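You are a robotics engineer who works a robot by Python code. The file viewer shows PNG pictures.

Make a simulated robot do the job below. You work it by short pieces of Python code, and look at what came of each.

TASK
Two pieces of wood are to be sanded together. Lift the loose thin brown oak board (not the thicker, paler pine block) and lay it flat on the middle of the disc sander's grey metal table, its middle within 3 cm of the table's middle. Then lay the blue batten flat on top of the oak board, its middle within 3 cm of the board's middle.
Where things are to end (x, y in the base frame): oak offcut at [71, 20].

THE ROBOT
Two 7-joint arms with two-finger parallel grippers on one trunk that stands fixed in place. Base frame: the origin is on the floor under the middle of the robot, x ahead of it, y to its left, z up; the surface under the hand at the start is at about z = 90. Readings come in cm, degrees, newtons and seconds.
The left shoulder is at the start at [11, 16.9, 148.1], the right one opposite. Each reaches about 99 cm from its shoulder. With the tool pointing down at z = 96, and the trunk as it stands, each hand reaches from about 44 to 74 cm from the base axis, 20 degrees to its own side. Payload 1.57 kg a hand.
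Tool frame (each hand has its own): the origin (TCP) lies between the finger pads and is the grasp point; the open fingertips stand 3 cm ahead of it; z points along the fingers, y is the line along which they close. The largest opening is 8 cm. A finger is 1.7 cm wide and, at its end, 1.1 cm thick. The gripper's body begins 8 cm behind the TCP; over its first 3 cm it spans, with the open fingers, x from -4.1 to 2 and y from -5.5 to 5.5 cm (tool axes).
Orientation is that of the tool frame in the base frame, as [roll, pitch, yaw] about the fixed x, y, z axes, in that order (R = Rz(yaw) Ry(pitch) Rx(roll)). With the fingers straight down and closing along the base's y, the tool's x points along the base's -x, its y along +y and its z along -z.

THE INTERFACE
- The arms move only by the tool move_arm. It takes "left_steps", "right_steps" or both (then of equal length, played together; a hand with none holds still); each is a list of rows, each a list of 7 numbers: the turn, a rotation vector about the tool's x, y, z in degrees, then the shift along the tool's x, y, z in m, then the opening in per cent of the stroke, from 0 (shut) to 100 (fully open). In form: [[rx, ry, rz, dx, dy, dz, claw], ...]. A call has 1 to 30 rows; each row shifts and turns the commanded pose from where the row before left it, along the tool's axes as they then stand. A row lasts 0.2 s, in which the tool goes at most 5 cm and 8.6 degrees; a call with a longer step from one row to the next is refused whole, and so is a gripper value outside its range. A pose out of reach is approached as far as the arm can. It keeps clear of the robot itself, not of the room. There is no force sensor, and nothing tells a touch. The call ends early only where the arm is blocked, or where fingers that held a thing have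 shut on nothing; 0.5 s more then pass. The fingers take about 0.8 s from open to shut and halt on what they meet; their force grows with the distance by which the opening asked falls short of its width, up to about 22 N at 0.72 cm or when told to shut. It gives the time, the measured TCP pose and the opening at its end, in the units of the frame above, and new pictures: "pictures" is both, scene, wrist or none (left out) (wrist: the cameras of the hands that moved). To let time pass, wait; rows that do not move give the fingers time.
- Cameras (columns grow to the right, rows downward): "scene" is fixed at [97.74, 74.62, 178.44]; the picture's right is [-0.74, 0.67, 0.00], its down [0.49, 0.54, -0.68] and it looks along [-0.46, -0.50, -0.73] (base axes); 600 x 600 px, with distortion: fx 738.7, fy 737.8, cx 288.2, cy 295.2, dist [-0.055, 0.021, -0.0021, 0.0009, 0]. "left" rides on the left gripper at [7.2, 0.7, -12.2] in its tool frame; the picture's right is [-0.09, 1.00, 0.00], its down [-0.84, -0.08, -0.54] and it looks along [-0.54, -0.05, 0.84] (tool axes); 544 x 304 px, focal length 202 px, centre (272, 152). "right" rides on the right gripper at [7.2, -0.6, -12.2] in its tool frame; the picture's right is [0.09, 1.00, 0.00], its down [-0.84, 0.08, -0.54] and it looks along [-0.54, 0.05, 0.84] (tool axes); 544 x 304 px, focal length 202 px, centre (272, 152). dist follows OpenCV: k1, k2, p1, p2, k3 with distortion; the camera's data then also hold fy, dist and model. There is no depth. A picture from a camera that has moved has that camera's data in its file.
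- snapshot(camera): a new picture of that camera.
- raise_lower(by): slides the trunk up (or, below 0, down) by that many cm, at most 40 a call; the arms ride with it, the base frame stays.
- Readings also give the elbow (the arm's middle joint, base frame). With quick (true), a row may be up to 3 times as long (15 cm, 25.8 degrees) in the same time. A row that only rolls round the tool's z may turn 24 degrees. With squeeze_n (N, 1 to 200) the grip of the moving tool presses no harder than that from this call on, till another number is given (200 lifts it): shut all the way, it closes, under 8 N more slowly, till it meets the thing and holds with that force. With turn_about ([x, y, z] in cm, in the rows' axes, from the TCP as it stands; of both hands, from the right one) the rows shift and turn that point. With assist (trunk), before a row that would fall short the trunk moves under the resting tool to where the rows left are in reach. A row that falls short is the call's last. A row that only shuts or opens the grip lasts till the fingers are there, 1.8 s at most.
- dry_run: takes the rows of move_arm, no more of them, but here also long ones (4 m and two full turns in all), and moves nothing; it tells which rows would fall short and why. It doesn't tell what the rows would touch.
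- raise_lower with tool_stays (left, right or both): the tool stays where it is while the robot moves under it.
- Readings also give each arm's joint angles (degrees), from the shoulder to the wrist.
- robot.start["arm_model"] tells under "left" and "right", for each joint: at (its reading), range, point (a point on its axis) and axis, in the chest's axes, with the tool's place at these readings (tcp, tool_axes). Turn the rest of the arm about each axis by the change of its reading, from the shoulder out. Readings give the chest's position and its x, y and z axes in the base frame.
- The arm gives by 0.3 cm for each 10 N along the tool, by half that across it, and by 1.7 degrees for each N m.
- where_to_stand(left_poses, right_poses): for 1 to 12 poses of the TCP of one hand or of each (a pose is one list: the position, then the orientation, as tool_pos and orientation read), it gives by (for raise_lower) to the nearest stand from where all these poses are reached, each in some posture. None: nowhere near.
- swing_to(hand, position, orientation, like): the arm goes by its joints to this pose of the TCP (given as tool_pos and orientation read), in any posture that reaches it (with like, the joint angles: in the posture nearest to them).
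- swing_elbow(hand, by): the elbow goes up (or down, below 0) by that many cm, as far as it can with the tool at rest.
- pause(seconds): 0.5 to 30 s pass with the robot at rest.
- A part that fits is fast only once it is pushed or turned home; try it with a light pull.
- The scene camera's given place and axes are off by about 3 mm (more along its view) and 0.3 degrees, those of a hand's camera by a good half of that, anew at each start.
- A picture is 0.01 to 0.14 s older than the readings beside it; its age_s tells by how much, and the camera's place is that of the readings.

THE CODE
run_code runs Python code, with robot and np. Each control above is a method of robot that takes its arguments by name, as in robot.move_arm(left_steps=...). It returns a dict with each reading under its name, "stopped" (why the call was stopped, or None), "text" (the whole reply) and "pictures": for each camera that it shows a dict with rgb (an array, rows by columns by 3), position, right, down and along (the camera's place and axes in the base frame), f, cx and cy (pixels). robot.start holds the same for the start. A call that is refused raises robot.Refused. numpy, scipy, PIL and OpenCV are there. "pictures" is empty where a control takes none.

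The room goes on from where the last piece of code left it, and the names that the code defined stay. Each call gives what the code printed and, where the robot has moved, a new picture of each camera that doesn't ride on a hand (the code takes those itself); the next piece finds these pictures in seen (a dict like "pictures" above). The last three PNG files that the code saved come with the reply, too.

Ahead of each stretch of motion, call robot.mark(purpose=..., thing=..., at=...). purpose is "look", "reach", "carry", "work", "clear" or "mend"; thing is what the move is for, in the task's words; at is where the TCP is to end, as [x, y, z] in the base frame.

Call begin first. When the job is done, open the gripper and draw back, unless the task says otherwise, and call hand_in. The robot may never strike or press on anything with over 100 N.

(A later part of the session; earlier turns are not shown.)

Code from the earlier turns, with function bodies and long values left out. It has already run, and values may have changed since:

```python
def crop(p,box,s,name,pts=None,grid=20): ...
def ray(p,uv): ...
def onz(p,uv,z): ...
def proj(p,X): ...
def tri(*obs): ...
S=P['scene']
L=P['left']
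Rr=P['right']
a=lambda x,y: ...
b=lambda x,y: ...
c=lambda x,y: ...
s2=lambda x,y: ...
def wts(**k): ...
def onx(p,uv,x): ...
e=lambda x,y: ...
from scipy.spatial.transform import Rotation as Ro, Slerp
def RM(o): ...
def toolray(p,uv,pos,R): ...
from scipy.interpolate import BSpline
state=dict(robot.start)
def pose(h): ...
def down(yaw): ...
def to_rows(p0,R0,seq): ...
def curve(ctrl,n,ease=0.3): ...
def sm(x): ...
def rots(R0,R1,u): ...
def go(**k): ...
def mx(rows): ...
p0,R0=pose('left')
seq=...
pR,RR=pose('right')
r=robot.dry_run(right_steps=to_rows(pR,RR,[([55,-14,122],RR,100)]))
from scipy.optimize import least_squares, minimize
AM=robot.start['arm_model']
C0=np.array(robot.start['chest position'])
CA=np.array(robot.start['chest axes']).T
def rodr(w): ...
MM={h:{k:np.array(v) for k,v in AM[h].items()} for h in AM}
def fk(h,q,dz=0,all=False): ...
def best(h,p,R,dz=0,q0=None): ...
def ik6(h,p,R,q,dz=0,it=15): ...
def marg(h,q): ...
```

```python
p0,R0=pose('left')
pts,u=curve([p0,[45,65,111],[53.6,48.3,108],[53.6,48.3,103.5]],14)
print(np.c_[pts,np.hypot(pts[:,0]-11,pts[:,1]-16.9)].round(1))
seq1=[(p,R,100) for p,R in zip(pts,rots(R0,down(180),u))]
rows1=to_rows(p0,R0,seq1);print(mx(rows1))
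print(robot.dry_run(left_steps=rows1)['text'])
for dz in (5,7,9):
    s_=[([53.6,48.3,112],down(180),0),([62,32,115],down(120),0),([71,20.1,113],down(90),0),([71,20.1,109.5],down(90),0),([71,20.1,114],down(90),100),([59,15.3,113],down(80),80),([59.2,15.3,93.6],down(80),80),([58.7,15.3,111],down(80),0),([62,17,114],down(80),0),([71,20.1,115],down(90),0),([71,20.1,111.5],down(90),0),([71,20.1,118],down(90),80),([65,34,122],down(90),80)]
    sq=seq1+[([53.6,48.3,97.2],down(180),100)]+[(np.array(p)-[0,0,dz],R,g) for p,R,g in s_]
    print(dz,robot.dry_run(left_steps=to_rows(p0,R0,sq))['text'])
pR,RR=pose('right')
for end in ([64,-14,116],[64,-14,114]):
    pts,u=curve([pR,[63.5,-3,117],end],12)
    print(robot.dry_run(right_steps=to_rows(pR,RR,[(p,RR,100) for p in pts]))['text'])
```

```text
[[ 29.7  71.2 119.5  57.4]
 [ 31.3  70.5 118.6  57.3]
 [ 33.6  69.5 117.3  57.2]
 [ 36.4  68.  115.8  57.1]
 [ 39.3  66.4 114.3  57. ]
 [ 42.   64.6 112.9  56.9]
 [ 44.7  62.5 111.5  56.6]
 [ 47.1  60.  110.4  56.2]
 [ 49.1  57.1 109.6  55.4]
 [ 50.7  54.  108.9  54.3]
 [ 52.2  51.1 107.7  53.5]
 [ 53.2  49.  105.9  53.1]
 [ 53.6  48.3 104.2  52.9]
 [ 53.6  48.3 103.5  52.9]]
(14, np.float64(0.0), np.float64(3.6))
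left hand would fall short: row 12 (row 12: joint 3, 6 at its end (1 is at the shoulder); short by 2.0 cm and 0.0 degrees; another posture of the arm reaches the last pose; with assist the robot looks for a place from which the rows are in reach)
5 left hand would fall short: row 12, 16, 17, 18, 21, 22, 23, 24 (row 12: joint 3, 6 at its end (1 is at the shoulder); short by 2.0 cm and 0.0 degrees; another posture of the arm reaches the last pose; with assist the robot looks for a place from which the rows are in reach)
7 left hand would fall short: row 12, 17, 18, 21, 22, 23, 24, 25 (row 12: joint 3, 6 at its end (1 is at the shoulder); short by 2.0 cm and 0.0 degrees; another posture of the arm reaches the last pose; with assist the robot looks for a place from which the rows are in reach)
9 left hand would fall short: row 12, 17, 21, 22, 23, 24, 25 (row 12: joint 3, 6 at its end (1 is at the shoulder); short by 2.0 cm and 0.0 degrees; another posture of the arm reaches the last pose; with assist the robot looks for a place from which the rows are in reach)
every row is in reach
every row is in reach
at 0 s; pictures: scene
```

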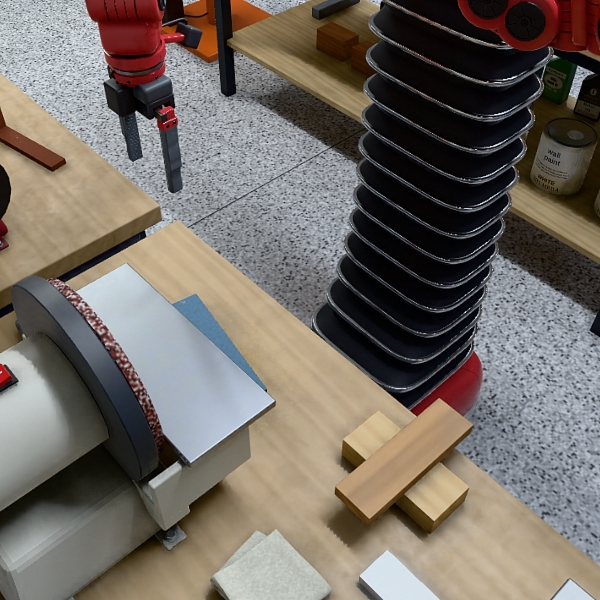

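```python
def jac(h,q,dz=0):
    m=MM[h];Rr_=np.eye(3);t=np.zeros(3);ax=[];pt=[]
    for i in range(7):
        pp=m['point'][i]; pt.append(Rr_@pp+t); ax.append(Rr_@m['axis'][i])
        Q=rodr(m['axis'][i]*np.radians(q[i]-m['at'][i])); t=t+Rr_@(pp-Q@pp);Rr_=Rr_@Q
    T=Rr_@m['tcp']+t;ax=np.array(ax);pt=np.array(pt)
    return C0+[0,0,dz]+CA@T,CA@Rr_@m['tool_axes'].T,np.r_[CA@np.cross(ax,T-pt).T,30*CA@ax.T]*np.pi/180
def simul(h,q,seq,dz=0):
    q=np.array(q,float);out=[]
    for p,R,*_ in seq:
        for it in range(200):
            P_,R_,J=jac(h,q,dz);e=np.r_[np.array(p)-P_,Ro.from_matrix(R@R_.T).as_rotvec()*30]
            n=np.linalg.norm(e)
            if n<.01:break
            q+=J.T@np.linalg.solve(J@J.T+1e-3*np.eye(6),e*min(1,1/n))
        out.append(q.copy())
    return np.array(out)
np.set_printoptions(suppress=True,linewidth=160)
print(simul('left',AM['left']['at'],seq1).round(1))
qs=np.array(AM['left']['at'])
for q3 in (0,8,15):
    q,ok=ik6('left',np.array([53.6,48.3,104.]),down(180),[36-1.4*q3,31,q3,-5,0,-24,-36],it=40)
    print('q3',q3,q.round(1),ok)
    for t in (.25,.5,.75,.9):
        P_,R_,pp=fk('left',qs+(q-qs)*t,all=True);print('  ',P_.round(1),R_[:,2].round(2),pp[3].round(1))
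    Q=simul('left',q,[([53.6,48.3,97.2],down(180))]+[(np.array(p)-[0,0,8],R) for p,R,g in s_])
    print(Q.round(1))
```

```text
[[107.   35.1 -23.1   3.7  12.1 -38.3 -56.6]
 [105.8  34.9 -23.6   3.3  11.8 -37.7 -54.8]
 [103.8  34.6 -24.2   2.9  11.1 -36.9 -52.2]
 [101.1  34.2 -24.8   2.5  10.1 -36.1 -49. ]
 [ 98.2  33.6 -25.3   2.3   8.8 -35.3 -45.6]
 [ 95.3  33.1 -25.8   2.    7.6 -34.6 -42.2]
 [ 92.5  32.7 -26.4   1.7   6.6 -33.9 -38.6]
 [ 90.1  32.4 -27.3   1.3   6.  -33.1 -34.7]
 [ 88.4  32.5 -28.6   0.6   6.5 -32.2 -30.5]
 [ 87.   32.9 -30.3  -0.1   7.5 -31.2 -26.2]
 [ 84.8  32.7 -31.3  -0.8   7.3 -30.2 -22.3]
 [ 82.3  32.  -31.5  -1.4   5.4 -29.1 -19.6]
 [ 80.5  31.1 -31.   -1.7   3.  -28.2 -18.8]
 [ 79.9  30.8 -30.7  -1.8   2.  -27.9 -18.7]]
q3 0 [ 38.9  33.6   0.   -9.4   0.  -21.  -38.9] True
   [ 37.4  69.6 116.3] [ 0.03  0.01 -1.  ] [ 25.8  54.1 142.8]
   [ 44.9  64.9 112.2] [ 0.04  0.01 -1.  ] [ 33.1  51.5 142.6]
   [ 50.5  57.6 107.9] [ 0.02  0.01 -1.  ] [ 39.6  47.2 142.1]
   [ 52.7  52.2 105.5] [ 0.01  0.   -1.  ] [ 43.   43.8 141.7]
[[ 39.   30.1  -0.   -7.6   0.  -19.9 -38.9]
 [ 38.9  33.6  -0.   -9.4   0.  -21.  -38.9]
 [ 37.1  35.1 -14.4  -8.6   7.7 -23.  -72. ]
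 [ 28.5  27.7 -17.5   4.7  -4.  -34.4 -84.7]
 [ 25.9  25.9 -15.6   5.6  -6.6 -33.9 -86.6]
 [ 29.2  28.1 -17.9   4.7  -3.4 -34.8 -84.4]
 [ 42.   36.1 -32.4  -7.9  18.  -22.5 -85.4]
 [ 29.8  22.3 -21.6  -4.2 -18.6 -19.1 -78.6]
 [ 41.7  34.6 -32.4  -8.   14.  -21.6 -83.5]
 [ 42.2  34.8 -30.2  -5.4  12.9 -25.3 -85.7]
 [ 30.2  28.3 -18.6   5.1  -3.2 -35.5 -84. ]
 [ 28.   26.7 -17.1   5.4  -5.7 -34.4 -85.4]
 [ 31.4  29.4 -19.3   5.5  -1.3 -36.8 -83.2]
 [ 52.6  35.  -23.4  -0.4  11.1 -32.9 -95.1]]
q3 8 [ 28.9  33.4   8.   -8.5  -3.  -21.9 -43.4] True
   [ 37.7  70.3 116.9] [ 0.04  0.02 -1.  ] [ 26.2  54.3 143. ]
   [ 45.3  65.9 112.9] [ 0.05  0.02 -1.  ] [ 33.6  51.6 142.7]
   [ 50.9  58.3 108.4] [ 0.03  0.01 -1.  ] [ 40.1  46.7 142. ]
   [ 52.9  52.5 105.7] [ 0.02  0.   -1.  ] [ 43.3  43.  141.3]
[[  29.2   29.8    7.7   -6.7    0.2  -20.8  -44.7]
 [  28.8   33.4    8.1   -8.5   -3.   -21.9  -43.4]
 [  26.9   35.    -6.3   -9.6    3.6  -22.2  -76.1]
 [  23.    29.3  -13.2    1.9   -1.   -31.9  -86.7]
 [  22.    27.2  -12.6    3.3   -3.6  -31.9  -87.4]
 [  23.3   29.8  -13.4    1.7   -0.3  -32.1  -86.5]
 [  25.6   36.   -20.7  -12.2   14.4  -18.5  -93.8]
 [  20.9   23.6  -15.5   -5.8  -12.5  -17.   -83.4]
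 [  26.3   34.9  -21.4  -12.    12.3  -17.8  -91.8]
 [  27.4   35.4  -19.9   -9.6   11.5  -21.6  -93.7]
 [  24.1   30.2  -14.     1.7    0.2  -32.5  -86.1]
 [  23.4   28.3  -13.5    2.7   -2.3  -32.   -86.6]
 [  24.5   31.5  -14.2    1.4    2.2  -33.3  -85.9]
 [  36.5   36.4  -12.3   -5.     7.9  -29.1 -103.5]]
q3 15 [ 19.5  32.9  15.   -6.6  -4.6 -23.7 -47.8] True
   [ 38.1  70.9 117.6] [ 0.05  0.03 -1.  ] [ 26.5  54.5 143. ]
   [ 46.2  66.5 113.7] [ 0.07  0.02 -1.  ] [ 34.2  51.4 142.4]
   [ 51.7  58.6 108.9] [ 0.05  0.01 -1.  ] [ 40.6  45.9 141.3]
   [ 53.3  52.6 105.9] [ 0.02  0.   -1.  ] [ 43.4  41.7 140.4]
[[  20.5   29.1   14.2   -5.     1.4  -22.6  -49.3]
 [  19.4   32.9   15.1   -6.6   -4.6  -23.7  -47.8]
 [  18.3   34.9    0.5   -9.5   -0.3  -22.2  -79.2]
 [  15.7   30.    -7.8    0.4    0.   -30.6  -90.1]
 [  15.4   28.1   -7.6    1.7   -1.5  -30.4  -90.3]
 [  15.8   30.5   -7.8    0.1    0.4  -30.7  -90.1]
 [  15.3   35.7  -12.3  -13.7    9.   -17.1  -97.3]
 [  13.2   24.3   -9.7   -6.6   -7.6  -15.9  -89.4]
 [  15.9   34.6  -12.9  -13.5    8.   -16.2  -96. ]
 [  17.2   35.4  -11.9  -11.2    7.4  -20.1  -97.9]
 [  16.2   31.    -8.1   -0.     0.8  -30.9  -89.9]
 [  16.1   29.2   -8.1    0.9   -0.7  -30.5  -89.9]
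 [  16.3   32.3   -8.1   -0.4    1.9  -31.7  -90. ]
 [  26.7   36.4   -5.1   -5.9    3.3  -28.4 -107.4]]
at 0 s; pictures: none, as the robot has not moved
```

```python
robot.mark(purpose='reach',thing='oak board',at=[53.6,48.3,97.2])
r=robot.swing_to(hand='left',position=[53.6,48.25,103.5],orientation=[180,0,180],like=[28.9,33.2,8,-8.4,-3,-21.9,-43.4])
state.update({a_:b_ for a_,b_ in r.items() if a_!='pictures'});print(r['text'])
L1=robot.snapshot(camera='left')['pictures']['left']
oak=[[63.7,45.35,95.65],[63.7,51.15,95.65],[43.5,51.15,95.65],[43.5,45.3,95.65]]
pine=[[50.24,40.3,93.7],[57.3,40.4,93.7],[57.2,56.05,93.7],[50.2,56.05,93.7]]
crop(L1,(100,0,444,260),4,'a.png',[proj(L1,x) for x in oak+pine+[[x,y,95.65] for x in (47,50,53.6,57,60) for y in (45.33,51.15)]])
crop(L1,(0,0,544,304),2,'b.png')
```

```text
time: 5.2
left_tool_pos: [53.47, 48.42, 103.52]
left_orientation: [179.9, -0.1, -179.8]
left_gripper_width: 8.01
left_joint angles: [-9.6, 18.9, 35.4, 11.5, 36.0, -39.5, -38.4]
left_elbow: [38.41, 36.23, 125.6]
right_tool_pos: [59.19, 5.06, 122.09]
right_orientation: [-179.8, -0.1, 179.9]
right_gripper_width: 8.01
right_joint angles: [28.7, 37.4, -32.6, 5.3, 22.9, -39.6, 46.4]
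right_elbow: [45.44, -8.95, 143.89]
trunk travel left (down, up): [-79.5, 9.5]
chest position: [0.4, 0.05, 139.49]
chest axes: [[1.0, 0.0, -0.003], [0.0, 1.0, -0.0009], [0.003, 0.0009, 1.0]]
at 5 s; pictures: scene, a.png, b.png
```

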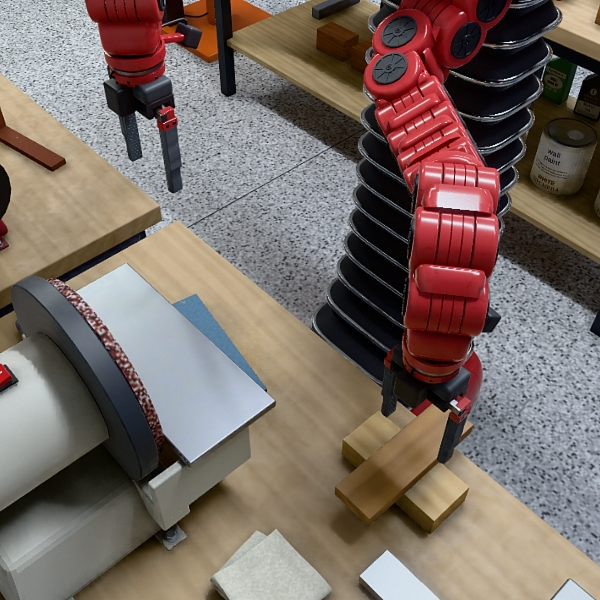

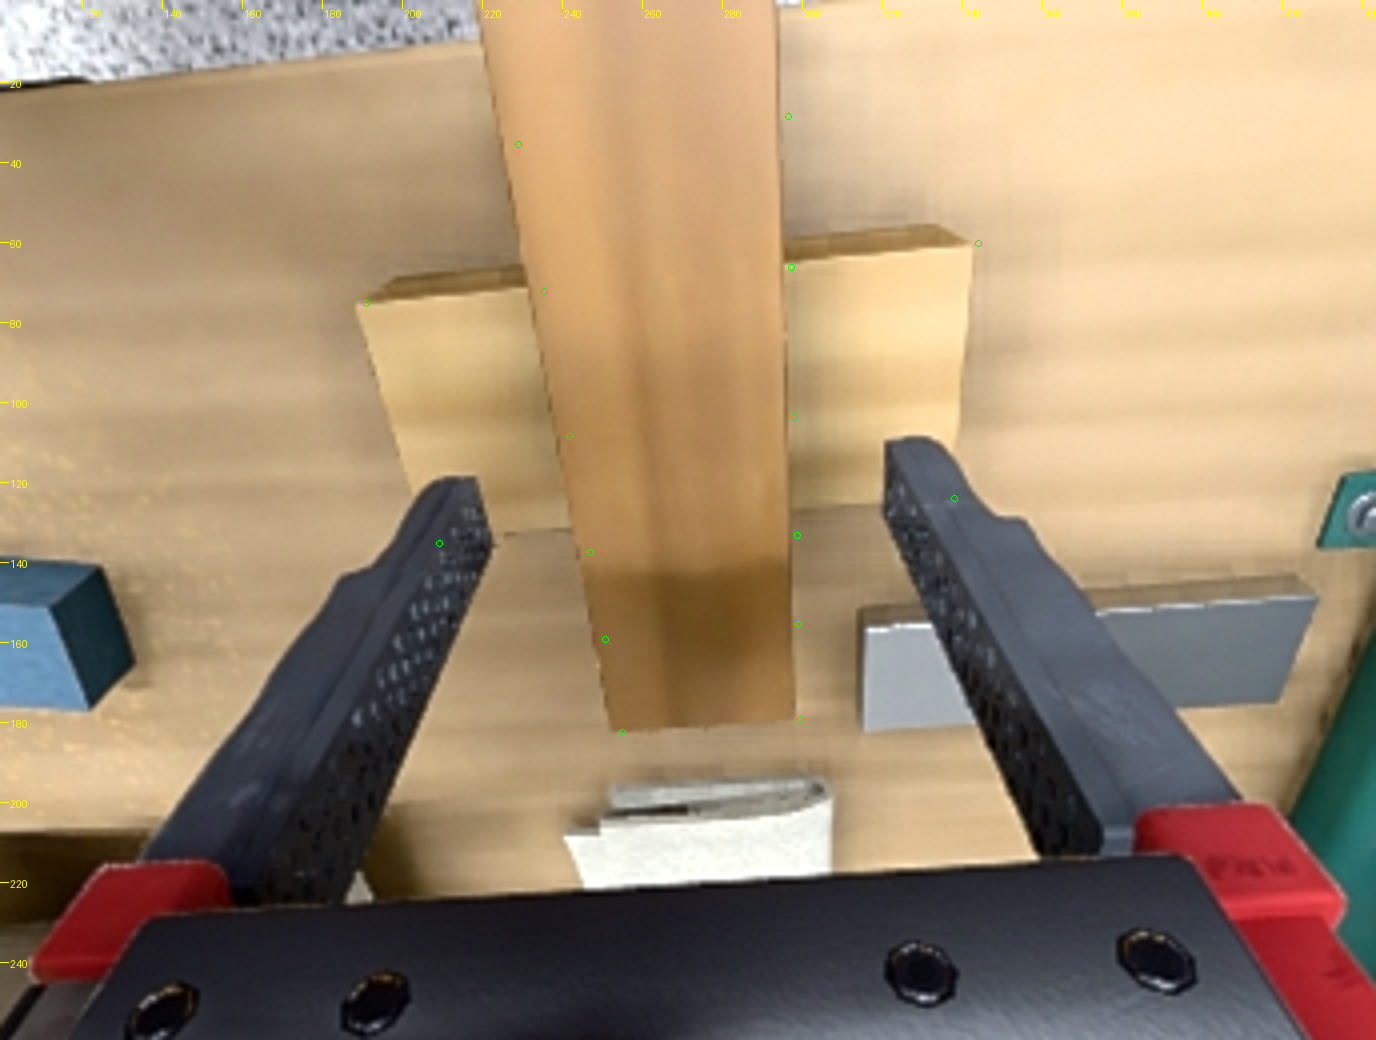

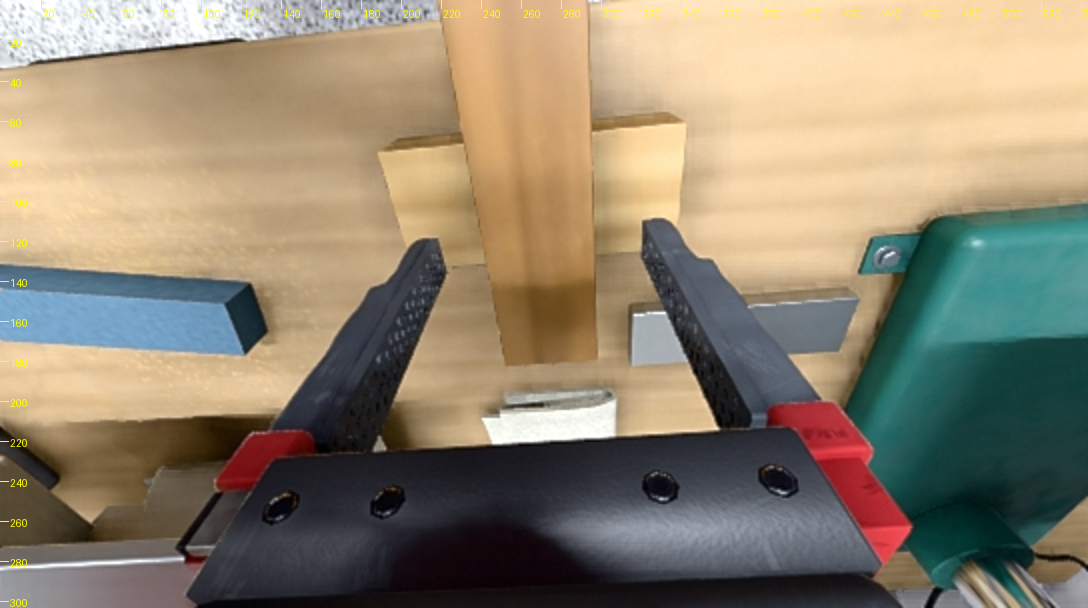

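```python
f=lambda x,y:(100+x/4-.5,y/4-.5)
for q in [(477,0),(526,266),(610,730),(796,719),(784,240),(777,5)]: print(onz(L1,f(*q),95.65).round(2))
print('oak fr',tri((Rr,b(866,379)),(L1,f(610,730))),'fl',tri((Rr,b(977,390)),(L1,f(796,719)),(L,c(830,343))))
print('pine nr',tri((Rr,b(905,65)),(L,c(607,177)),(L1,f(356,304))),'nl',tri((S,a(897,647)),(L1,f(972,245))))
print('batten nl',tri((Rr,b(521,236)),(L,c(472,284)),(L1,f(49,605))),'fl',tri((Rr,b(477,321)),(L,c(491,327)),(L1,f(89,710))),'nl bottom',tri((L,c(497,254)),(L1,f(102,566))))
C0=np.array(state['chest position']);CA=np.array(state['chest axes']).T
print(fk('left',state['left_joint angles'],all=True))
p0,R0=pose('left')
for dz in (0,5,7,9):
    sq=[([53.6,48.05,97.2],down(180),100)]+[(np.array(p)-[0,0,dz],R,g) for p,R,g in s_]
    print(dz,robot.dry_run(left_steps=to_rows(p0,R0,sq))['text'])
print(simul('left',state['left_joint angles'],sq).round(1))
```

```text
[44.46 45.01 95.65]
[49.42 45.01 95.65]
[63.56 44.95 95.65]
[63.65 51.   95.65]
[49.39 50.99 95.65]
[45.07 50.96 95.65]
oak fr (array([63.81, 44.98, 95.62]), [0.18, 0.18]) fl (array([63.77, 50.91, 95.67]), [0.25, 0.14, 0.2])
pine nr (array([50.35, 40.  , 93.52]), [0.34, 0.23, 0.11]) nl (array([50.16, 56.17, 93.35]), [0.21, 0.21])
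batten nl (array([58.99, 26.41, 92.81]), [0.32, 0.2, 0.13]) fl (array([63.3 , 25.64, 92.91]), [0.35, 0.31, 0.04]) nl bottom (array([59.18, 25.9 , 89.47]), [0.08, 0.08])
(array([ 54.44997719,  43.70338841, 103.09493557]), array([[-0.99999533, -0.00516693, -0.00303853],
       [-0.00508192,  0.99999065,  0.00102858],
       [ 0.00303686,  0.00105036, -1.00000986]]), array([[ 11.08583   ,  16.737749  , 148.053008  ],
       [ 19.74509013,  15.2790455 , 132.99783181],
       [ 28.45842649,  11.48793935, 126.92123224],
       [ 39.38400453,  31.56397485, 124.51784196],
       [ 43.3377686 ,  34.72262732, 127.26162662],
       [ 54.51506736,  43.68227219, 124.595139  ],
       [ 54.49594863,  43.69464143, 118.59508612]]))
0 left hand would fall short: row 2, 3, 4, 7, 8, 9, 10 (row 2: joint 3, 6 at its end (1 is at the shoulder); short by 7.4 cm and 0.0 degrees; another posture of the arm reaches the last pose; with assist the robot looks for a place from which the rows are in reach)
5 left hand would fall short: row 2, 3, 4, 7, 8, 9, 10 (row 2: joint 3, 6 at its end (1 is at the shoulder); short by 1.3 cm and 0.0 degrees; another posture of the arm reaches the last pose; with assist the robot looks for a place from which the rows are in reach)
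7 left hand would fall short: row 3, 7, 8, 9, 10, 11 (row 3: joint 3, 6 at its end (1 is at the shoulder); short by 17.7 cm and 57.0 degrees; another posture of the arm reaches the last pose; with assist the robot looks for a place from which the rows are in reach)
9 left hand would fall short: row 3, 7, 8, 9, 10, 11 (row 3: joint 3, 6 at its end (1 is at the shoulder); short by 14.2 cm and 46.0 degrees; another posture of the arm reaches the last pose; with assist the robot looks for a place from which the rows are in reach)
[[   3.1   18.2   28.5   11.5   31.5  -37.1  -41.9]
 [   1.4   19.7   31.    12.7   31.9  -40.3  -41.9]
 [  -0.1   19.    21.3   20.9   37.   -47.4  -66.8]
 [  -6.1   23.7    9.3   12.4    6.9  -40.5  -97.9]
 [  -4.7   23.5    7.9   10.4    5.7  -37.6  -98.1]
 [  -6.5   24.     9.6   12.6    7.1  -41.1  -98. ]
 [   0.9   15.7    4.7   29.4   23.6  -54.6  -85.1]
 [ -10.    11.1   10.4   20.4   19.2  -38.5  -93.2]
 [   0.2   14.8    5.5   29.2   24.   -53.4  -85.2]
 [  -0.6   17.4    7.5   26.6   24.7  -52.5  -88.3]
 [  -8.    24.5   10.8   12.2    7.2  -41.1  -98.7]
 [  -6.9   23.9    9.7   10.9    6.7  -38.7  -98.6]
 [  -8.5   25.4   11.2   12.7    6.7  -42.6  -99.1]
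 [  -1.1   24.3   18.7   17.    17.5  -47.7 -111. ]]
at 5 s; pictures: scene
```

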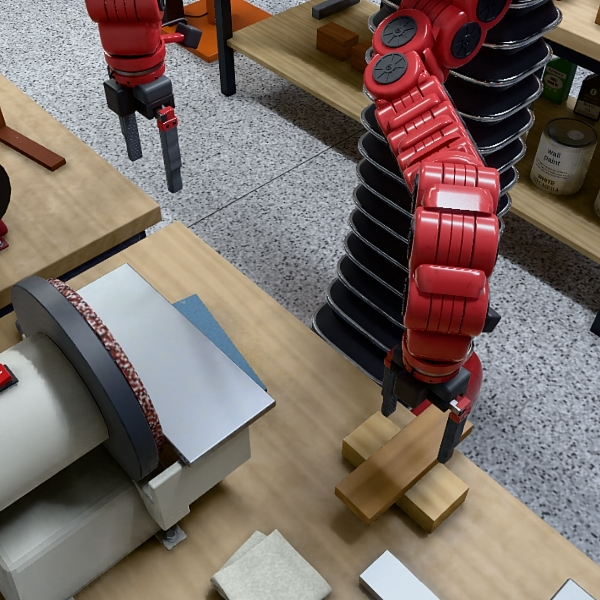

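```python
def rx(t): c_,s=np.cos(t),np.sin(t); return np.array([[1,0,0],[0,c_,-s],[0,s,c_]])
def ry(t): c_,s=np.cos(t),np.sin(t); return np.array([[c_,0,s],[0,1,0],[-s,0,c_]])
def rz(t): c_,s=np.cos(t),np.sin(t); return np.array([[c_,-s,0],[s,c_,0],[0,0,1]])
def chain(q,par):
    # left arm, chest axes; links run along local -z
    d0,l2,u1,l3,u2,l4,f1,f2,l6,w1,w2=par;q=np.radians(q)
    p=np.array([10.66,16.68,8.61]);R=rx(.0017)@ry(-.0023)@rz(q[0]);pts=[p];H=[p]
    def adv(l):
        nonlocal p; p=p-R[:,2]*l;H.append(p)
    adv(d0);R=R@ry(-q[1]);adv(l2);R=R@ry(-q[1]);adv(l2);R=R@ry(-q[1]);pts.append(p)
    adv(u1);R=R@rx(q[2]);adv(l3);R=R@rx(q[2]);pts.append(p)
    adv(u2)
    for i in range(3): R=R@ry(-q[3]);adv(l4)
    R=R@ry(-q[3]);pts.append(p)
    adv(f1);pts.append(p);R=R@rz(q[4]);adv(f2)
    for i in range(2): R=R@ry(-q[5]);adv(l6)
    R=R@ry(-q[5]);pts.append(p);adv(w1);pts.append(p);R=R@rz(q[6]);adv(w2);pts.append(p)
    return np.array(pts),R@np.diag([-1,1,-1.]),np.array(H)
par0=np.array([8.5,5.75,5.75,5.75,5.75,5.75,5.75,5.75,5.75,6,15.5])
qn=np.array(state['left_joint angles'])
def res(par):
    A,R,_=chain(AM['left']['at'],par);B,_,_=chain(qn,par)
    return np.r_[(A-np.r_[MM['left']['point'],[MM['left']['tcp']]]).ravel(),.3*(C0+CA@B[7]-state['left_tool_pos']),.3*(C0+CA@B[3]-state['left_elbow']),.1*(par-par0)]
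print(res(par0).round(2))
par=least_squares(res,par0).x;print(par.round(2),res(par).round(2))
print(chain(qn,par)[1].round(3),chain(AM['left']['at'],par)[1].round(3))
```

```text
[ 0.    0.    0.   -0.   -0.01  0.    0.   -0.03  0.   -0.02 -0.06 -0.01 -0.02 -0.06 -0.01  0.12  0.16  0.12  0.13  0.15  0.12  0.13  0.16  0.12 -0.02 -0.07
  0.13 -0.03 -0.06 -0.02  0.    0.    0.    0.    0.    0.    0.    0.    0.    0.    0.  ]
[ 8.5   5.75  5.75  5.79  5.81  5.75  5.73  5.46  5.76  6.   15.52] [ 0.    0.    0.   -0.   -0.01  0.    0.01  0.    0.01  0.01  0.02  0.01  0.    0.   -0.01  0.01  0.01  0.    0.01  0.   -0.    0.01  0.01 -0.02 -0.07 -0.1
  0.07 -0.01 -0.04 -0.03  0.    0.   -0.    0.    0.01 -0.   -0.   -0.03  0.    0.    0.  ]
[[-1.    -0.005 -0.   ]
 [-0.005  1.     0.002]
 [ 0.     0.002 -1.   ]] [[-1.    -0.002  0.004]
 [-0.002  1.     0.002]
 [-0.004  0.002 -1.   ]]
at 5 s; pictures: none, as the robot has not moved
```

```python
LO,HI=MM['left']['range'].T
def fk2(q,dz=0):
    A,R,H=chain(q,par);return C0+[0,0,dz]+CA@A[7],CA@R,C0+[0,0,dz]+CA@A[3]
def vee(E): return np.array([E[2,1]-E[1,2],E[0,2]-E[2,0],E[1,0]-E[0,1]])/2
def jac2(q,dz=0):
    p,R,el=fk2(q,dz);J=np.zeros((6,7))
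    for i in range(7):
        d=np.array(q,float);d[i]+=1e-3;p2,R2,_=fk2(d,dz);J[:,i]=np.r_[p2-p,30*vee(R2@R.T)]/1e-3
    return p,R,J
def solve2(q,p,R,dz=0,its=150):
    q=np.array(q,float)
    for it in range(its):
        P_,R_,J=jac2(q,dz);e=np.r_[np.array(p)-P_,Ro.from_matrix(R@R_.T).as_rotvec()*30];n=np.linalg.norm(e)
        if n<.01:return q,J,True
        q+=J.T@np.linalg.solve(J@J.T+1e-4*np.eye(6),e*min(1,2/n))
    return q,J,False
def manifold(q,p,R,dz=0,step=8,n=120):
    q,J,ok=solve2(q,p,R,dz)
    if not ok: return None
    out=[q];v0=None
    for i in range(n):
        v=np.linalg.svd(J)[2][-1]
        if v0 is not None and v@v0<0:v=-v
        v0=v;q,J,ok=solve2(q+step*v,p,R,dz);out.append(q)
        if i>3 and np.linalg.norm(q-out[0])<step*.8:break
    return np.array(out)
def show(M,dz=0):
    for q in M:
        mm=np.minimum(q-LO,HI-q); print(q.round(1),fk2(q,dz)[2].round(1),mm.min().round(1),mm.argmin()+1)
for z in (103.5,97.1):
    print(z);show(manifold(qn,[53.6,48,z],down(180),step=12))
```

```text
103.5
[ -9.2  19.   34.8  11.4  35.4 -39.3 -38.6] [ 38.6  36.  125.4] -0.3 6
[ -1.   18.1  31.1  14.3  37.7 -40.8 -33.6] [ 37.8  37.5 124.2] -1.8 6
[  7.7  17.8  26.   16.8  35.9 -42.3 -30.2] [ 37.6  38.7 123.1] -3.3 6
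[ 15.8  17.8  20.2  18.7  30.9 -43.6 -28.9] [ 37.7  39.2 122.2] -4.6 6
[ 22.7  17.8  14.4  19.9  23.6 -44.7 -29.5] [ 38.   39.2 121.4] -5.7 6
[ 28.4  17.7   8.7  20.7  15.2 -45.4 -31.4] [ 38.6  38.8 120.9] -6.4 6
[ 33.3  17.7   3.4  21.1   6.1 -45.8 -34.2] [ 39.2  38.2 120.6] -6.8 6
[ 37.9  17.7  -1.8  21.1  -3.2 -45.9 -37.3] [ 39.7  37.4 120.6] -6.9 6
[ 42.7  17.7  -7.1  20.9 -12.3 -45.6 -40.3] [ 40.2  36.7 120.8] -6.6 6
[ 48.2  17.8 -12.6  20.2 -21.  -44.9 -42.6] [ 40.5  36.  121.2] -5.9 6
[ 54.7  17.8 -18.5  19.1 -28.8 -43.9 -43.7] [ 40.5  35.5 121.9] -4.9 6
[ 62.5  17.8 -24.4  17.4 -34.6 -42.7 -42.9] [ 40.1  35.4 122.8] -3.7 6
[ 71.2  18.  -29.8  15.  -37.4 -41.2 -40.1] [ 39.2  35.9 123.9] -2.2 6
[ 79.7  18.7 -34.   12.2 -36.3 -39.7 -35.5] [ 38.   36.9 125. ] -0.7 6
[ 86.7  20.2 -36.5   9.4 -31.1 -38.2 -30. ] [ 36.9  38.3 126.3] -0.5 3
[ 91.3  22.5 -37.8   6.6 -23.  -36.4 -24.8] [ 35.9  39.8 127.7] -1.8 3
[ 93.7  25.5 -38.2   4.  -13.3 -34.2 -20.6] [ 35.3  41.1 129.5] -2.2 3
[ 94.2  29.  -38.2   1.5  -3.  -31.7 -18.1] [ 35.2  42.  131.5] -2.2 3
[ 93.1  32.6 -38.   -1.2   7.5 -29.  -17.7] [ 35.6  42.3 133.7] -2.0 3
[ 90.4  35.9 -37.5  -4.   17.6 -26.4 -19.5] [ 36.5  42.  135.8] -1.5 3
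[ 86.2  38.8 -36.7  -7.   26.6 -24.  -23.3] [ 37.7  41.2 137.6] -1.8 2
[ 80.3  40.8 -35.  -10.1  33.5 -22.  -28.8] [ 39.2  40.1 139. ] -3.8 2
[ 72.9  41.9 -31.8 -13.2  36.8 -20.3 -34.5] [ 40.8  39.2 140.3] -4.9 2
[ 65.   42.2 -26.9 -15.7  35.4 -18.8 -38.9] [ 42.2  38.8 141.3] -5.2 2
[ 57.5  42.1 -21.1 -17.6  30.2 -17.4 -41. ] [ 43.1  38.9 142.1] -5.1 2
[ 50.9  41.9 -15.  -18.7  22.8 -16.4 -41.1] [ 43.6  39.3 142.7] -4.9 2
[ 45.   41.8  -9.1 -19.4  14.4 -15.8 -39.8] [ 43.8  39.8 143.1] -4.8 2
[ 39.6  41.7  -3.5 -19.7   5.6 -15.4 -37.8] [ 43.7  40.3 143.3] -4.7 2
[ 34.3  41.7   2.1 -19.7  -3.3 -15.4 -35.5] [ 43.4  40.7 143.3] -4.7 2
[ 28.9  41.8   7.8 -19.5 -12.2 -15.7 -33.4] [ 43.   41.  143.1] -4.8 2
[ 23.2  41.9  13.6 -18.9 -20.7 -16.2 -31.9] [ 42.5  41.1 142.8] -4.9 2
[ 16.7  42.1  19.7 -17.9 -28.5 -17.2 -31.6] [ 41.9  40.8 142.2] -5.1 2
[  9.2  42.2  25.7 -16.2 -34.4 -18.5 -33.2] [ 41.5  40.1 141.5] -5.2 2
[  1.2  42.   30.9 -13.7 -36.8 -20.  -37.2] [ 41.4  38.7 140.5] -5.0 2
[ -6.2  41.1  34.4 -10.8 -34.5 -21.6 -42.7] [ 41.7  37.  139.3] -4.1 2
[-12.4  39.3  36.4  -7.7 -28.2 -23.6 -48.2] [ 42.2  35.3 137.9] -2.3 2
[-17.   36.6  37.4  -4.7 -19.6 -25.8 -52.5] [ 42.7  33.8 136.2] -1.4 3
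[-20.   33.4  37.9  -1.8  -9.7 -28.4 -54.8] [ 42.8  32.7 134.2] -1.9 3
[-21.5  29.8  38.2   0.9   0.7 -31.1 -54.8] [ 42.5  32.3 132. ] -2.2 3
[-21.4  26.3  38.2   3.5  11.1 -33.7 -52.7] [ 41.8  32.5 129.9] -2.2 3
[-19.4  23.1  37.9   6.   21.  -35.9 -48.9] [ 40.8  33.3 128.1] -1.9 3
[-15.3  20.6  36.9   8.7  29.6 -37.8 -43.8] [ 39.6  34.6 126.6] -0.9 3
[ -8.8  18.9  34.7  11.6  35.6 -39.4 -38.2] [ 38.5  36.1 125.3] -0.4 6
97.1
[ -9.2  17.4  32.9   9.7  36.  -35.8 -38.8] [ 38.4  35.8 121.8] 3.1 3
[ -1.   16.4  29.2  12.8  36.8 -37.4 -34.2] [ 37.5  37.1 120.5] 1.6 6
[  7.7  16.2  24.2  15.3  33.7 -38.8 -31.3] [ 37.1  38.  119.3] 0.2 6
[ 15.8  16.1  18.6  17.2  27.9 -40.1 -30.4] [ 37.2  38.4 118.4] -1.1 6
[ 22.7  16.1  12.9  18.4  20.4 -41.1 -31.1] [ 37.5  38.3 117.6] -2.1 6
[ 28.8  16.1   7.4  19.2  12.  -41.8 -32.9] [ 37.9  37.8 117.1] -2.8 6
[ 34.4  16.1   1.9  19.5   3.3 -42.1 -35.3] [ 38.4  37.2 116.9] -3.1 6
[ 39.8  16.1  -3.5  19.4  -5.6 -42.  -37.9] [ 38.9  36.6 116.9] -3.0 6
[ 45.4  16.1  -8.9  19.  -14.3 -41.6 -40.2] [ 39.3  35.9 117.2] -2.6 6
[ 51.8  16.1 -14.5  18.2 -22.5 -40.9 -41.8] [ 39.5  35.4 117.8] -1.9 6
[ 59.1  16.1 -20.3  16.7 -29.6 -39.8 -42.1] [ 39.4  35.2 118.6] -0.8 6
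[ 67.4  16.2 -25.8  14.7 -34.9 -38.4 -40.6] [ 38.9  35.4 119.7] 0.6 6
[ 76.3  16.6 -30.5  11.9 -36.9 -36.9 -37.1] [ 38.1  36.3 120.9] 2.1 6
[ 84.   17.9 -33.7   8.7 -34.7 -35.3 -32. ] [ 37.   37.7 122.2] 2.3 3
[ 89.1  20.1 -35.3   5.5 -28.3 -33.4 -26.5] [ 36.2  39.3 123.7] 0.7 3
[ 91.2  23.2 -35.8   2.5 -19.2 -31.1 -21.9] [ 35.7  40.8 125.6] 0.2 3
[ 90.9  26.7 -35.7  -0.4  -9.3 -28.5 -19.1] [ 35.9  41.9 127.7] 0.3 3
[ 88.4  30.2 -35.   -3.3   0.7 -25.6 -18.6] [ 36.6  42.3 130. ] 1.0 3
[ 84.1  33.3 -33.7  -6.4   9.9 -22.8 -20.5] [ 37.9  42.1 132. ] 2.3 3
[ 78.1  35.7 -31.6  -9.5  17.5 -20.4 -24.6] [ 39.4  41.5 133.8] 1.3 2
[ 70.7  37.2 -28.1 -12.4  22.1 -18.3 -29.6] [ 41.1  40.9 135.2] -0.2 2
[ 62.6  38.  -23.  -14.9  22.5 -16.6 -34.1] [ 42.5  40.5 136.2] -1.0 2
[ 54.6  38.2 -16.9 -16.6  18.9 -15.3 -36.7] [ 43.6  40.5 136.9] -1.2 2
[ 47.2  38.3 -10.4 -17.7  12.6 -14.5 -37.4] [ 44.1  40.8 137.4] -1.3 2
[ 40.5  38.3  -4.  -18.2   5.2 -14.  -37. ] [ 44.3  41.  137.6] -1.3 2
[ 34.   38.3   2.2 -18.2  -2.7 -14.  -36. ] [ 44.2  41.2 137.6] -1.3 2
[ 27.4  38.3   8.6 -17.9 -10.4 -14.3 -35.4] [ 44.   41.2 137.5] -1.3 2
[ 20.2  38.3  15.  -17.  -17.1 -15.  -35.7] [ 43.6  40.8 137.1] -1.3 2
[ 12.2  38.1  21.4 -15.4 -21.7 -16.2 -37.7] [ 43.2  40.  136.4] -1.1 2
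[  4.   37.5  26.9 -13.1 -22.5 -17.8 -41.8] [ 43.1  38.6 135.5] -0.5 2
[ -3.6  36.2  30.8 -10.3 -19.  -19.8 -46.8] [ 43.2  36.9 134.2] 0.8 2
[ -9.9  34.1  33.3  -7.3 -12.2 -22.1 -51.2] [ 43.3  35.2 132.6] 2.7 3
[-14.7  31.2  34.7  -4.2  -3.3 -24.8 -53.7] [ 43.2  33.8 130.6] 1.3 3
[-17.8  27.7  35.5  -1.2   6.5 -27.7 -53.9] [ 42.7  33.  128.4] 0.5 3
[-18.8  24.2  35.8   1.7  16.6 -30.4 -51.7] [ 41.7  33.  126.2] 0.2 3
[-17.4  20.9  35.6   4.7  26.  -32.8 -47.5] [ 40.5  33.7 124.2] 0.4 3
[-13.   18.4  34.3   7.8  33.5 -34.8 -42.1] [ 39.1  34.9 122.6] 1.7 3
at 5 s; pictures: none, as the robot has not moved
```

```python
import time
t0=time.time()
def phase(M):
    # angle round the elbow circle: 0 = elbow up, +90 = joint 3 positive, 180 = elbow down
    a_=M[:,2]/np.abs(M[:,2]).max(); b_=-(M[:,3]-(M[:,3].max()+M[:,3].min())/2)/((M[:,3].max()-M[:,3].min())/2)
    return np.degrees(np.arctan2(a_,b_))
for rr in (48,51,54,57,60):
    print('r',rr,' margins at phase 0,30,...180')
    q=qn.copy()
    for z in (84,90,96,99,102,105,108,112):
        M=manifold(q,[11.08+rr,16.74,z],down(90),step=9)
        if M is None: print(z,'unreachable');continue
        q=M[0];ph=phase(M);o=np.argsort(ph)
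        out=[]
        for a0 in range(0,181,30):
            qq=np.array([np.interp(a0,ph[o],M[o,i],period=360) for i in range(7)]);mm=np.minimum(qq-LO,HI-qq);out.append(f'{mm.min():5.1f}({mm.argmin()+1})')
        print(z,' '.join(out))
print(time.time()-t0)
```

```text
r 48  margins at phase 0,30,...180
84  -0.6(4)   1.5(4)   5.2(3)   0.8(3)   5.0(3)   5.1(6)   3.1(6)
90  -3.9(4)  -1.7(4)  -1.2(3)  -5.9(3)  -1.1(3)   1.3(6)  -1.7(6)
96  -6.2(4)  -4.1(4)  -6.5(3) -10.3(3)  -5.4(3)  -2.1(6)  -5.9(6)
99  -7.0(4)  -6.0(2)  -9.0(3) -11.5(3)  -7.0(3)  -3.7(6)  -7.9(6)
102  -7.6(4)  -7.9(2) -11.6(2) -12.2(3)  -8.2(3)  -5.2(6)  -9.8(6)
105  -8.2(2)  -9.7(2) -15.5(2) -12.3(3)  -9.1(3)  -6.8(6) -11.5(6)
108  -9.7(2) -11.5(2) -19.1(2) -12.0(3)  -9.9(3)  -8.1(6) -13.2(6)
112 -11.5(2) -13.7(2) -23.3(2) -11.2(3) -10.4(3) -10.0(6) -15.1(6)
r 51  margins at phase 0,30,...180
84   3.3(4)   5.1(4)  10.4(4)   8.5(3)   9.7(6)   6.7(6)   5.4(6)
90  -0.5(4)   1.6(4)   5.4(3)   1.3(3)   5.1(3)   2.3(6)   0.5(6)
96  -3.0(4)  -1.8(2)   0.6(3)  -3.4(3)   0.5(3)  -1.4(6)  -3.8(6)
99  -3.9(4)  -3.8(2)  -2.2(2)  -4.8(3)  -1.0(3)  -3.0(6)  -5.7(6)
102  -5.0(2)  -5.7(2)  -5.2(2)  -5.8(3)  -2.2(3)  -4.7(6)  -7.5(6)
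105  -6.5(2)  -7.4(2)  -8.1(2)  -6.3(3)  -3.0(3)  -6.3(6)  -9.2(6)
108  -8.0(2)  -9.0(2) -10.8(2)  -6.3(3)  -3.3(3)  -7.8(6) -10.7(6)
112  -9.7(2) -10.9(2) -13.7(2)  -5.7(3)  -4.8(6)  -9.7(6) -12.5(6)
r 54  margins at phase 0,30,...180
84   8.5(4)   9.6(2)  11.9(2)  14.9(6)  11.7(6)   9.6(6)   8.9(6)
90   3.6(4)   4.7(2)   7.9(2)   9.5(3)   7.5(6)   4.3(6)   3.2(6)
96   0.2(2)   0.5(2)   3.6(2)   4.1(3)   4.0(6)   0.3(6)  -1.3(6)
99  -1.6(2)  -1.4(2)   1.3(2)   2.4(3)   2.4(6)  -1.5(6)  -3.2(6)
102  -3.1(2)  -3.2(2)  -0.9(2)   1.2(3)   1.0(6)  -3.2(6)  -5.0(6)
105  -4.6(2)  -4.8(2)  -3.2(2)   0.5(3)  -0.4(6)  -4.8(6)  -6.6(6)
108  -6.0(2)  -6.3(2)  -5.3(2)   0.3(3)  -1.7(6)  -6.2(6)  -8.1(6)
112  -7.6(2)  -8.1(2)  -7.5(2)   0.7(3)  -3.1(6)  -8.0(6)  -9.7(6)
r 57  margins at phase 0,30,...180
84 unreachable
90   7.1(2)   7.8(2)   9.6(2)  12.3(2)   9.9(6)   7.9(6)   7.2(6)
96   2.7(2)   3.3(2)   5.9(2)  10.3(2)   6.0(6)   3.0(6)   2.0(6)
99   0.8(2)   1.4(2)   4.0(2)   9.1(2)   4.4(6)   1.1(6)  -0.0(6)
102  -0.8(2)  -0.3(2)   2.2(2)   7.7(2)   2.9(6)  -0.7(6)  -1.8(6)
105  -2.3(2)  -1.9(2)   0.5(2)   6.2(2)   1.6(6)  -2.2(6)  -3.4(6)
108  -3.6(2)  -3.3(2)  -1.2(2)   4.7(2)   0.4(6)  -3.6(6)  -4.9(6)
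112  -5.1(2)  -4.9(2)  -3.1(2)   2.6(2)  -0.9(6)  -5.2(6)  -6.4(6)
r 60  margins at phase 0,30,...180
84 unreachable
90 unreachable
96   7.5(2)   7.8(2)   8.6(2)   9.6(2)   9.4(6)   8.5(6)   8.2(6)
99   4.7(2)   5.2(2)   6.6(2)   8.6(2)   7.2(6)   5.5(6)   4.9(6)
102   2.7(2)   3.3(2)   5.0(2)   7.5(2)   5.5(6)   3.4(6)   2.6(6)
105   1.1(2)   1.6(2)   3.5(2)   6.4(2)   4.1(6)   1.7(6)   0.8(6)
108  -0.2(2)   0.3(2)   2.1(2)   5.2(2)   2.9(6)   0.3(6)  -0.6(6)
112  -1.7(2)  -1.2(2)   0.5(2)   3.6(2)   1.5(6)  -1.2(6)  -2.1(6)
4.263481378555298
at 5 s; pictures: none, as the robot has not moved
```

```python
def dry(sq,dz=0,pre=[]):
    p0,R0=pose('left')
    return robot.dry_run(left_steps=to_rows(p0,R0,pre+[(np.array(p,float)-[0,0,dz],R,50) for p,R,*_ in sq]))['text']
pre=[([53.6,48.0,97.1],down(180),100)]
oakc=[([56,47,110],down(175)),([60,41,112.5],down(150)),([65,32,113],down(115)),([70,22,112.5],down(90)),([71,20.1,109.5],down(90))]
reach=[([71,20.1,112.5],down(90)),([64.5,20.1,112],down(88)),([62,19,109],down(84)),([60,16,103],down(80)),([59.2,15.3,100],down(80)),([59.2,15.3,93.6],down(80))]
reach2=[([71,20.1,112.5],down(90)),([64,30,112],down(88)),([60,36,109],down(84)),([59.5,28,103],down(80)),([59.2,15.3,99],down(80)),([59.2,15.3,93.6],down(80))]
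car=[([59.2,16,99],down(80)),([59.5,28,103],down(88)),([60,38,110],down(90)),([63,36,113],down(90)),([70,22,114],down(90)),([71,20.1,111.5],down(90))]
for dz in (9,9.5):
    print(dry(oakc,dz,pre));print(dry(oakc+reach+car,dz,pre));print(dry(oakc+reach2+car,dz,pre))
```

```text
every row is in reach
every row is in reach
every row is in reach
every row is in reach
every row is in reach
every row is in reach
at 5 s; pictures: scene
```

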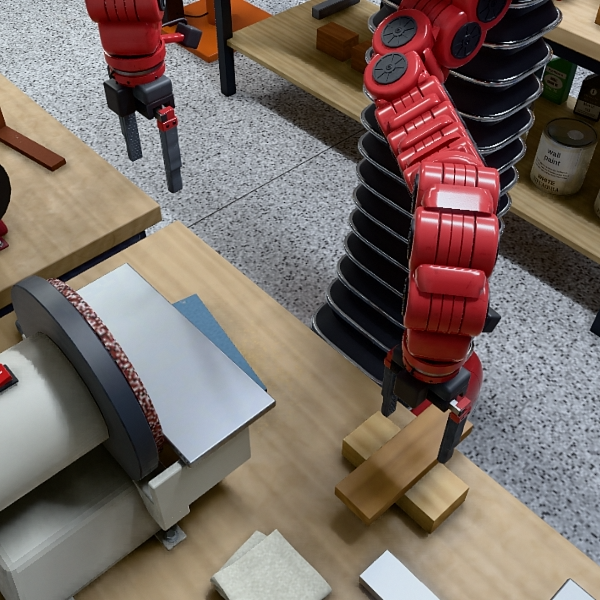

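```python
p0,R0=pose('left')
pts,u=curve([p0,[53.6,48.05,101],[53.6,48.05,97.05]],5)
rows=to_rows(p0,R0,[(p,R,100) for p,R in zip(pts,rots(R0,down(180),u))])
r=go(left_steps=rows)
pp=np.array(r['left_tool_pos'])
if r['stopped'] is None and abs(pp[1]-48)<.45 and abs(pp[2]-97.05)<.3:
    r=go(left_steps=[[0,0,0,0,0,0,0]],pictures='wrist')
    L2=r['pictures']['left'];crop(L2,(0,0,544,304),2,'b.png')
R2=robot.snapshot(camera='right')['pictures']['right'];crop(R2,(400,0,544,140),6,'a.png')
```

```text
time: 6.8
left_tool_pos: [53.79, 48.02, 96.97]
left_orientation: [-179.9, 0.2, 179.6]
left_gripper_width: 8.01
left_joint angles: [-3.6, 16.2, 30.9, 12.4, 39.1, -37.1, -34.5]
left_elbow: [37.11, 36.87, 121.2]
right_tool_pos: [59.19, 5.07, 122.09]
right_orientation: [-179.8, -0.1, 179.9]
right_gripper_width: 8.01
right_joint angles: [28.8, 37.4, -32.7, 5.3, 22.9, -39.5, 46.4]
right_elbow: [45.55, -9.01, 144.06]
left joints allow a turn about the tool's z of: [140.0, -220.0]
trunk travel left (down, up): [-79.5, 9.5]
chest position: [0.39, 0.12, 139.48]
chest axes: [[1.0, 0.0, -0.003], [0.0, 1.0, -0.001], [0.003, 0.001, 1.0]]
time: 7.9
left_tool_pos: [53.79, 47.99, 96.99]
left_orientation: [-179.9, 0.1, 179.6]
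left_gripper_width: 5.96
left_joint angles: [-3.6, 16.2, 30.9, 12.4, 39.0, -37.1, -34.5]
left_elbow: [37.46, 36.81, 120.8]
right_tool_pos: [59.19, 5.06, 122.09]
right_orientation: [-179.8, -0.1, 179.9]
right_gripper_width: 8.01
right_joint angles: [28.8, 37.4, -32.7, 5.3, 22.9, -39.5, 46.4]
right_elbow: [45.55, -9.01, 144.06]
left joints allow a turn about the tool's z of: [140.0, -220.0]
trunk travel left (down, up): [-79.5, 9.5]
chest position: [0.38, 0.12, 139.48]
chest axes: [[1.0, 0.0, -0.0029], [0.0, 1.0, -0.0009], [0.0029, 0.0009, 1.0]]
at 8 s; pictures: scene, b.png, a.png
```

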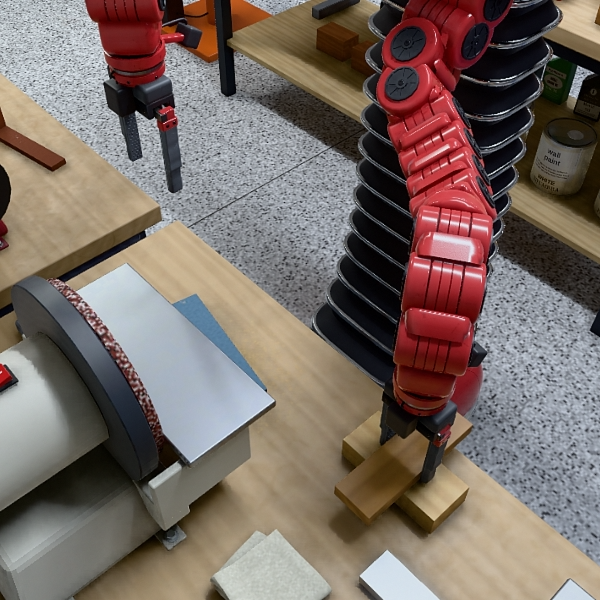

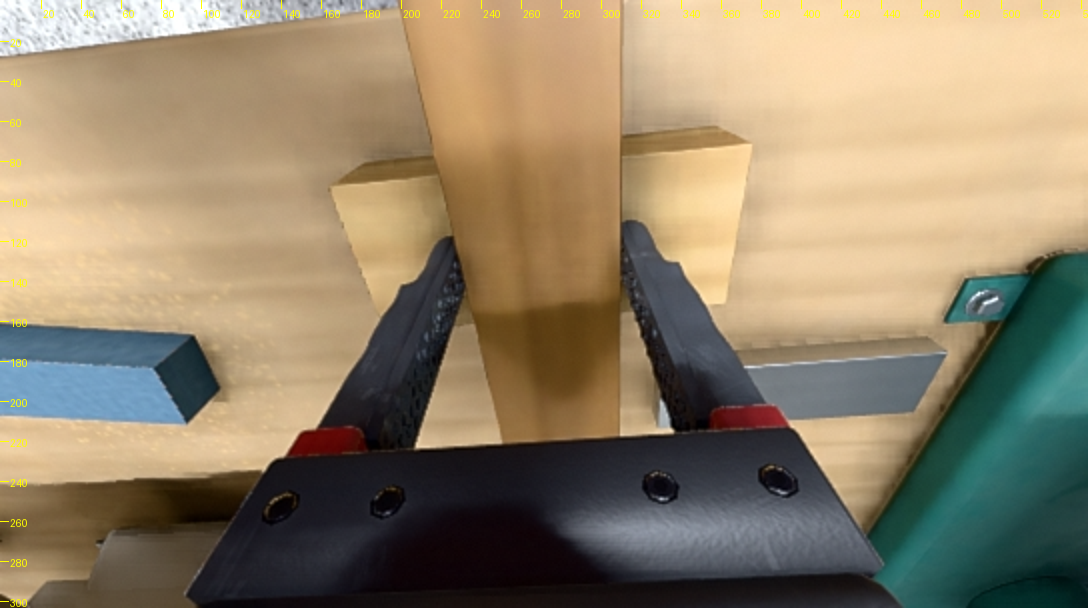

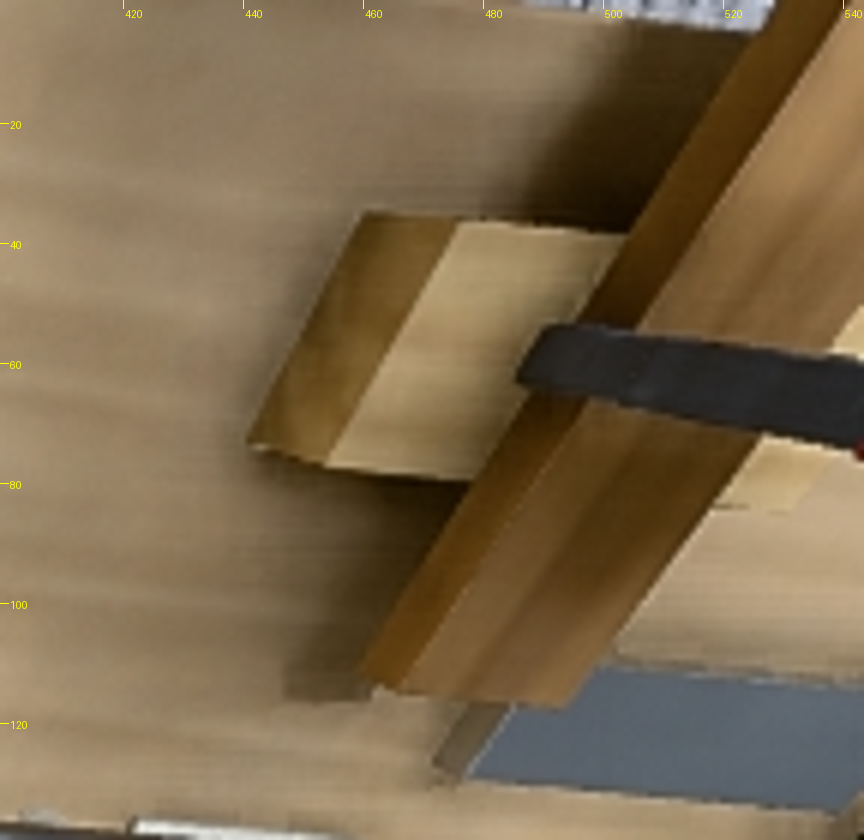

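```python
def apply(p,R,rows):
    for w in rows:
        p=p+R@np.array(w[3:6])*100;R=R@Ro.from_rotvec(w[:3],degrees=True).as_matrix()
    return p,R
cmd=apply(np.array([53.6,48.25,103.5]),down(180),rows);print(cmd[0],Ro.from_matrix(cmd[1]).as_euler('xyz',degrees=True))
grasp_oak=pose('left')
robot.mark(purpose='carry',thing='oak board',at=[71.1,20.0,109.4])
r=robot.raise_lower(by=9);state.update({a_:b_ for a_,b_ in r.items() if a_!='pictures'});print(r['text'])
p0,R0=pose('left');pR,RR=pose('right')
n=18
pts,u=curve([p0,[57,46,113],[64,34,113.5],[71.1,20,113],[71.1,20,110.8]],n)
tt=np.arange(1,n+1)/n
seqL=[(p,R,0) for p,R in zip(pts,rots(R0,down(90),sm(tt/.92)))]
rowsL=to_rows(p0,R0,seqL)
ptsR,_=curve([pR,[62.5,-2,127.5],[63.5,-11,126]],11);ptsR=np.r_[ptsR,[ptsR[-1]]*(n-11)]
rowsR=to_rows(pR,RR,[(p,RR,100) for p in ptsR])
print(mx(rowsL),mx(rowsR))
for p,R,g in seqL:
    cs=np.array([p+R@[x,y,3.4] for x in(-10.2,10.2) for y in(-3,3)]);print(p.round(1),cs[:,0].max().round(1),cs[:,1].min().round(1),cs[:,2].min().round(1))
print(robot.dry_run(left_steps=rowsL,right_steps=rowsR)['text'])
L3=robot.snapshot(camera='left')['pictures']['left'];crop(L3,(0,0,544,304),2,'b.png')
R3=robot.snapshot(camera='right')['pictures']['right'];crop(R3,(250,0,544,200),4,'a.png')
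```

```text
[53.73999975 47.86825717 97.03089091] [-179.90034952    0.1003483   179.80017453]
time: 9.7
left_tool_pos: [53.75, 48.11, 105.93]
left_orientation: [-179.7, -0.2, 179.6]
left_gripper_width: 5.96
left_joint angles: [-3.2, 16.2, 30.6, 12.5, 38.7, -37.2, -34.5]
left_elbow: [37.45, 36.98, 129.87]
right_tool_pos: [59.26, 5.2, 131.15]
right_orientation: [-179.8, -0.1, 179.9]
right_gripper_width: 8.01
right_joint angles: [28.7, 37.3, -32.7, 5.3, 22.8, -39.6, 46.4]
right_elbow: [45.68, -8.91, 153.02]
trunk travel left (down, up): [-88.5, 0.5]
chest position: [0.45, 0.09, 148.49]
chest axes: [[1.0, 0.0, -0.0033], [0.0, 1.0, -0.0011], [0.0033, 0.0011, 1.0]]
(18, np.float64(8.1), np.float64(2.6)) (18, np.float64(0.0), np.float64(2.0))
[ 53.9  48.  106.3] 64.2 44.8 102.8
[ 54.4  47.7 107.2] 64.7 44.0 103.8
[ 55.2  47.  108.6] 65.7 42.6 105.2
[ 56.2  46.  110.3] 66.8 40.6 106.8
[ 57.6  44.4 111.8] 68.2 38.1 108.4
[ 59.   42.4 112.8] 69.4 35.1 109.4
[ 60.4  40.3 113.2] 70.4 31.9 109.8
[ 61.7  38.  113.3] 71.2 28.8 109.9
[ 63.   35.7 113.4] 71.7 25.9 110.0
[ 64.2  33.4 113.4] 72.0 23.1 110.0
[ 65.5  31.  113.4] 72.3 20.5 109.9
[ 66.7  28.7 113.3] 72.5 18.1 109.9
[ 67.9  26.4 113.2] 72.7 15.8 109.8
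[ 69.   24.1 113. ] 73.0 13.7 109.6
[ 70.   22.1 112.6] 73.4 11.8 109.2
[ 70.7  20.7 112. ] 73.8 10.5 108.6
[ 71.1  20.1 111.2] 74.1 9.9 107.8
[ 71.1  20.  110.8] 74.1 9.8 107.4
every row is in reach
at 10 s; pictures: scene, b.png, a.png
```

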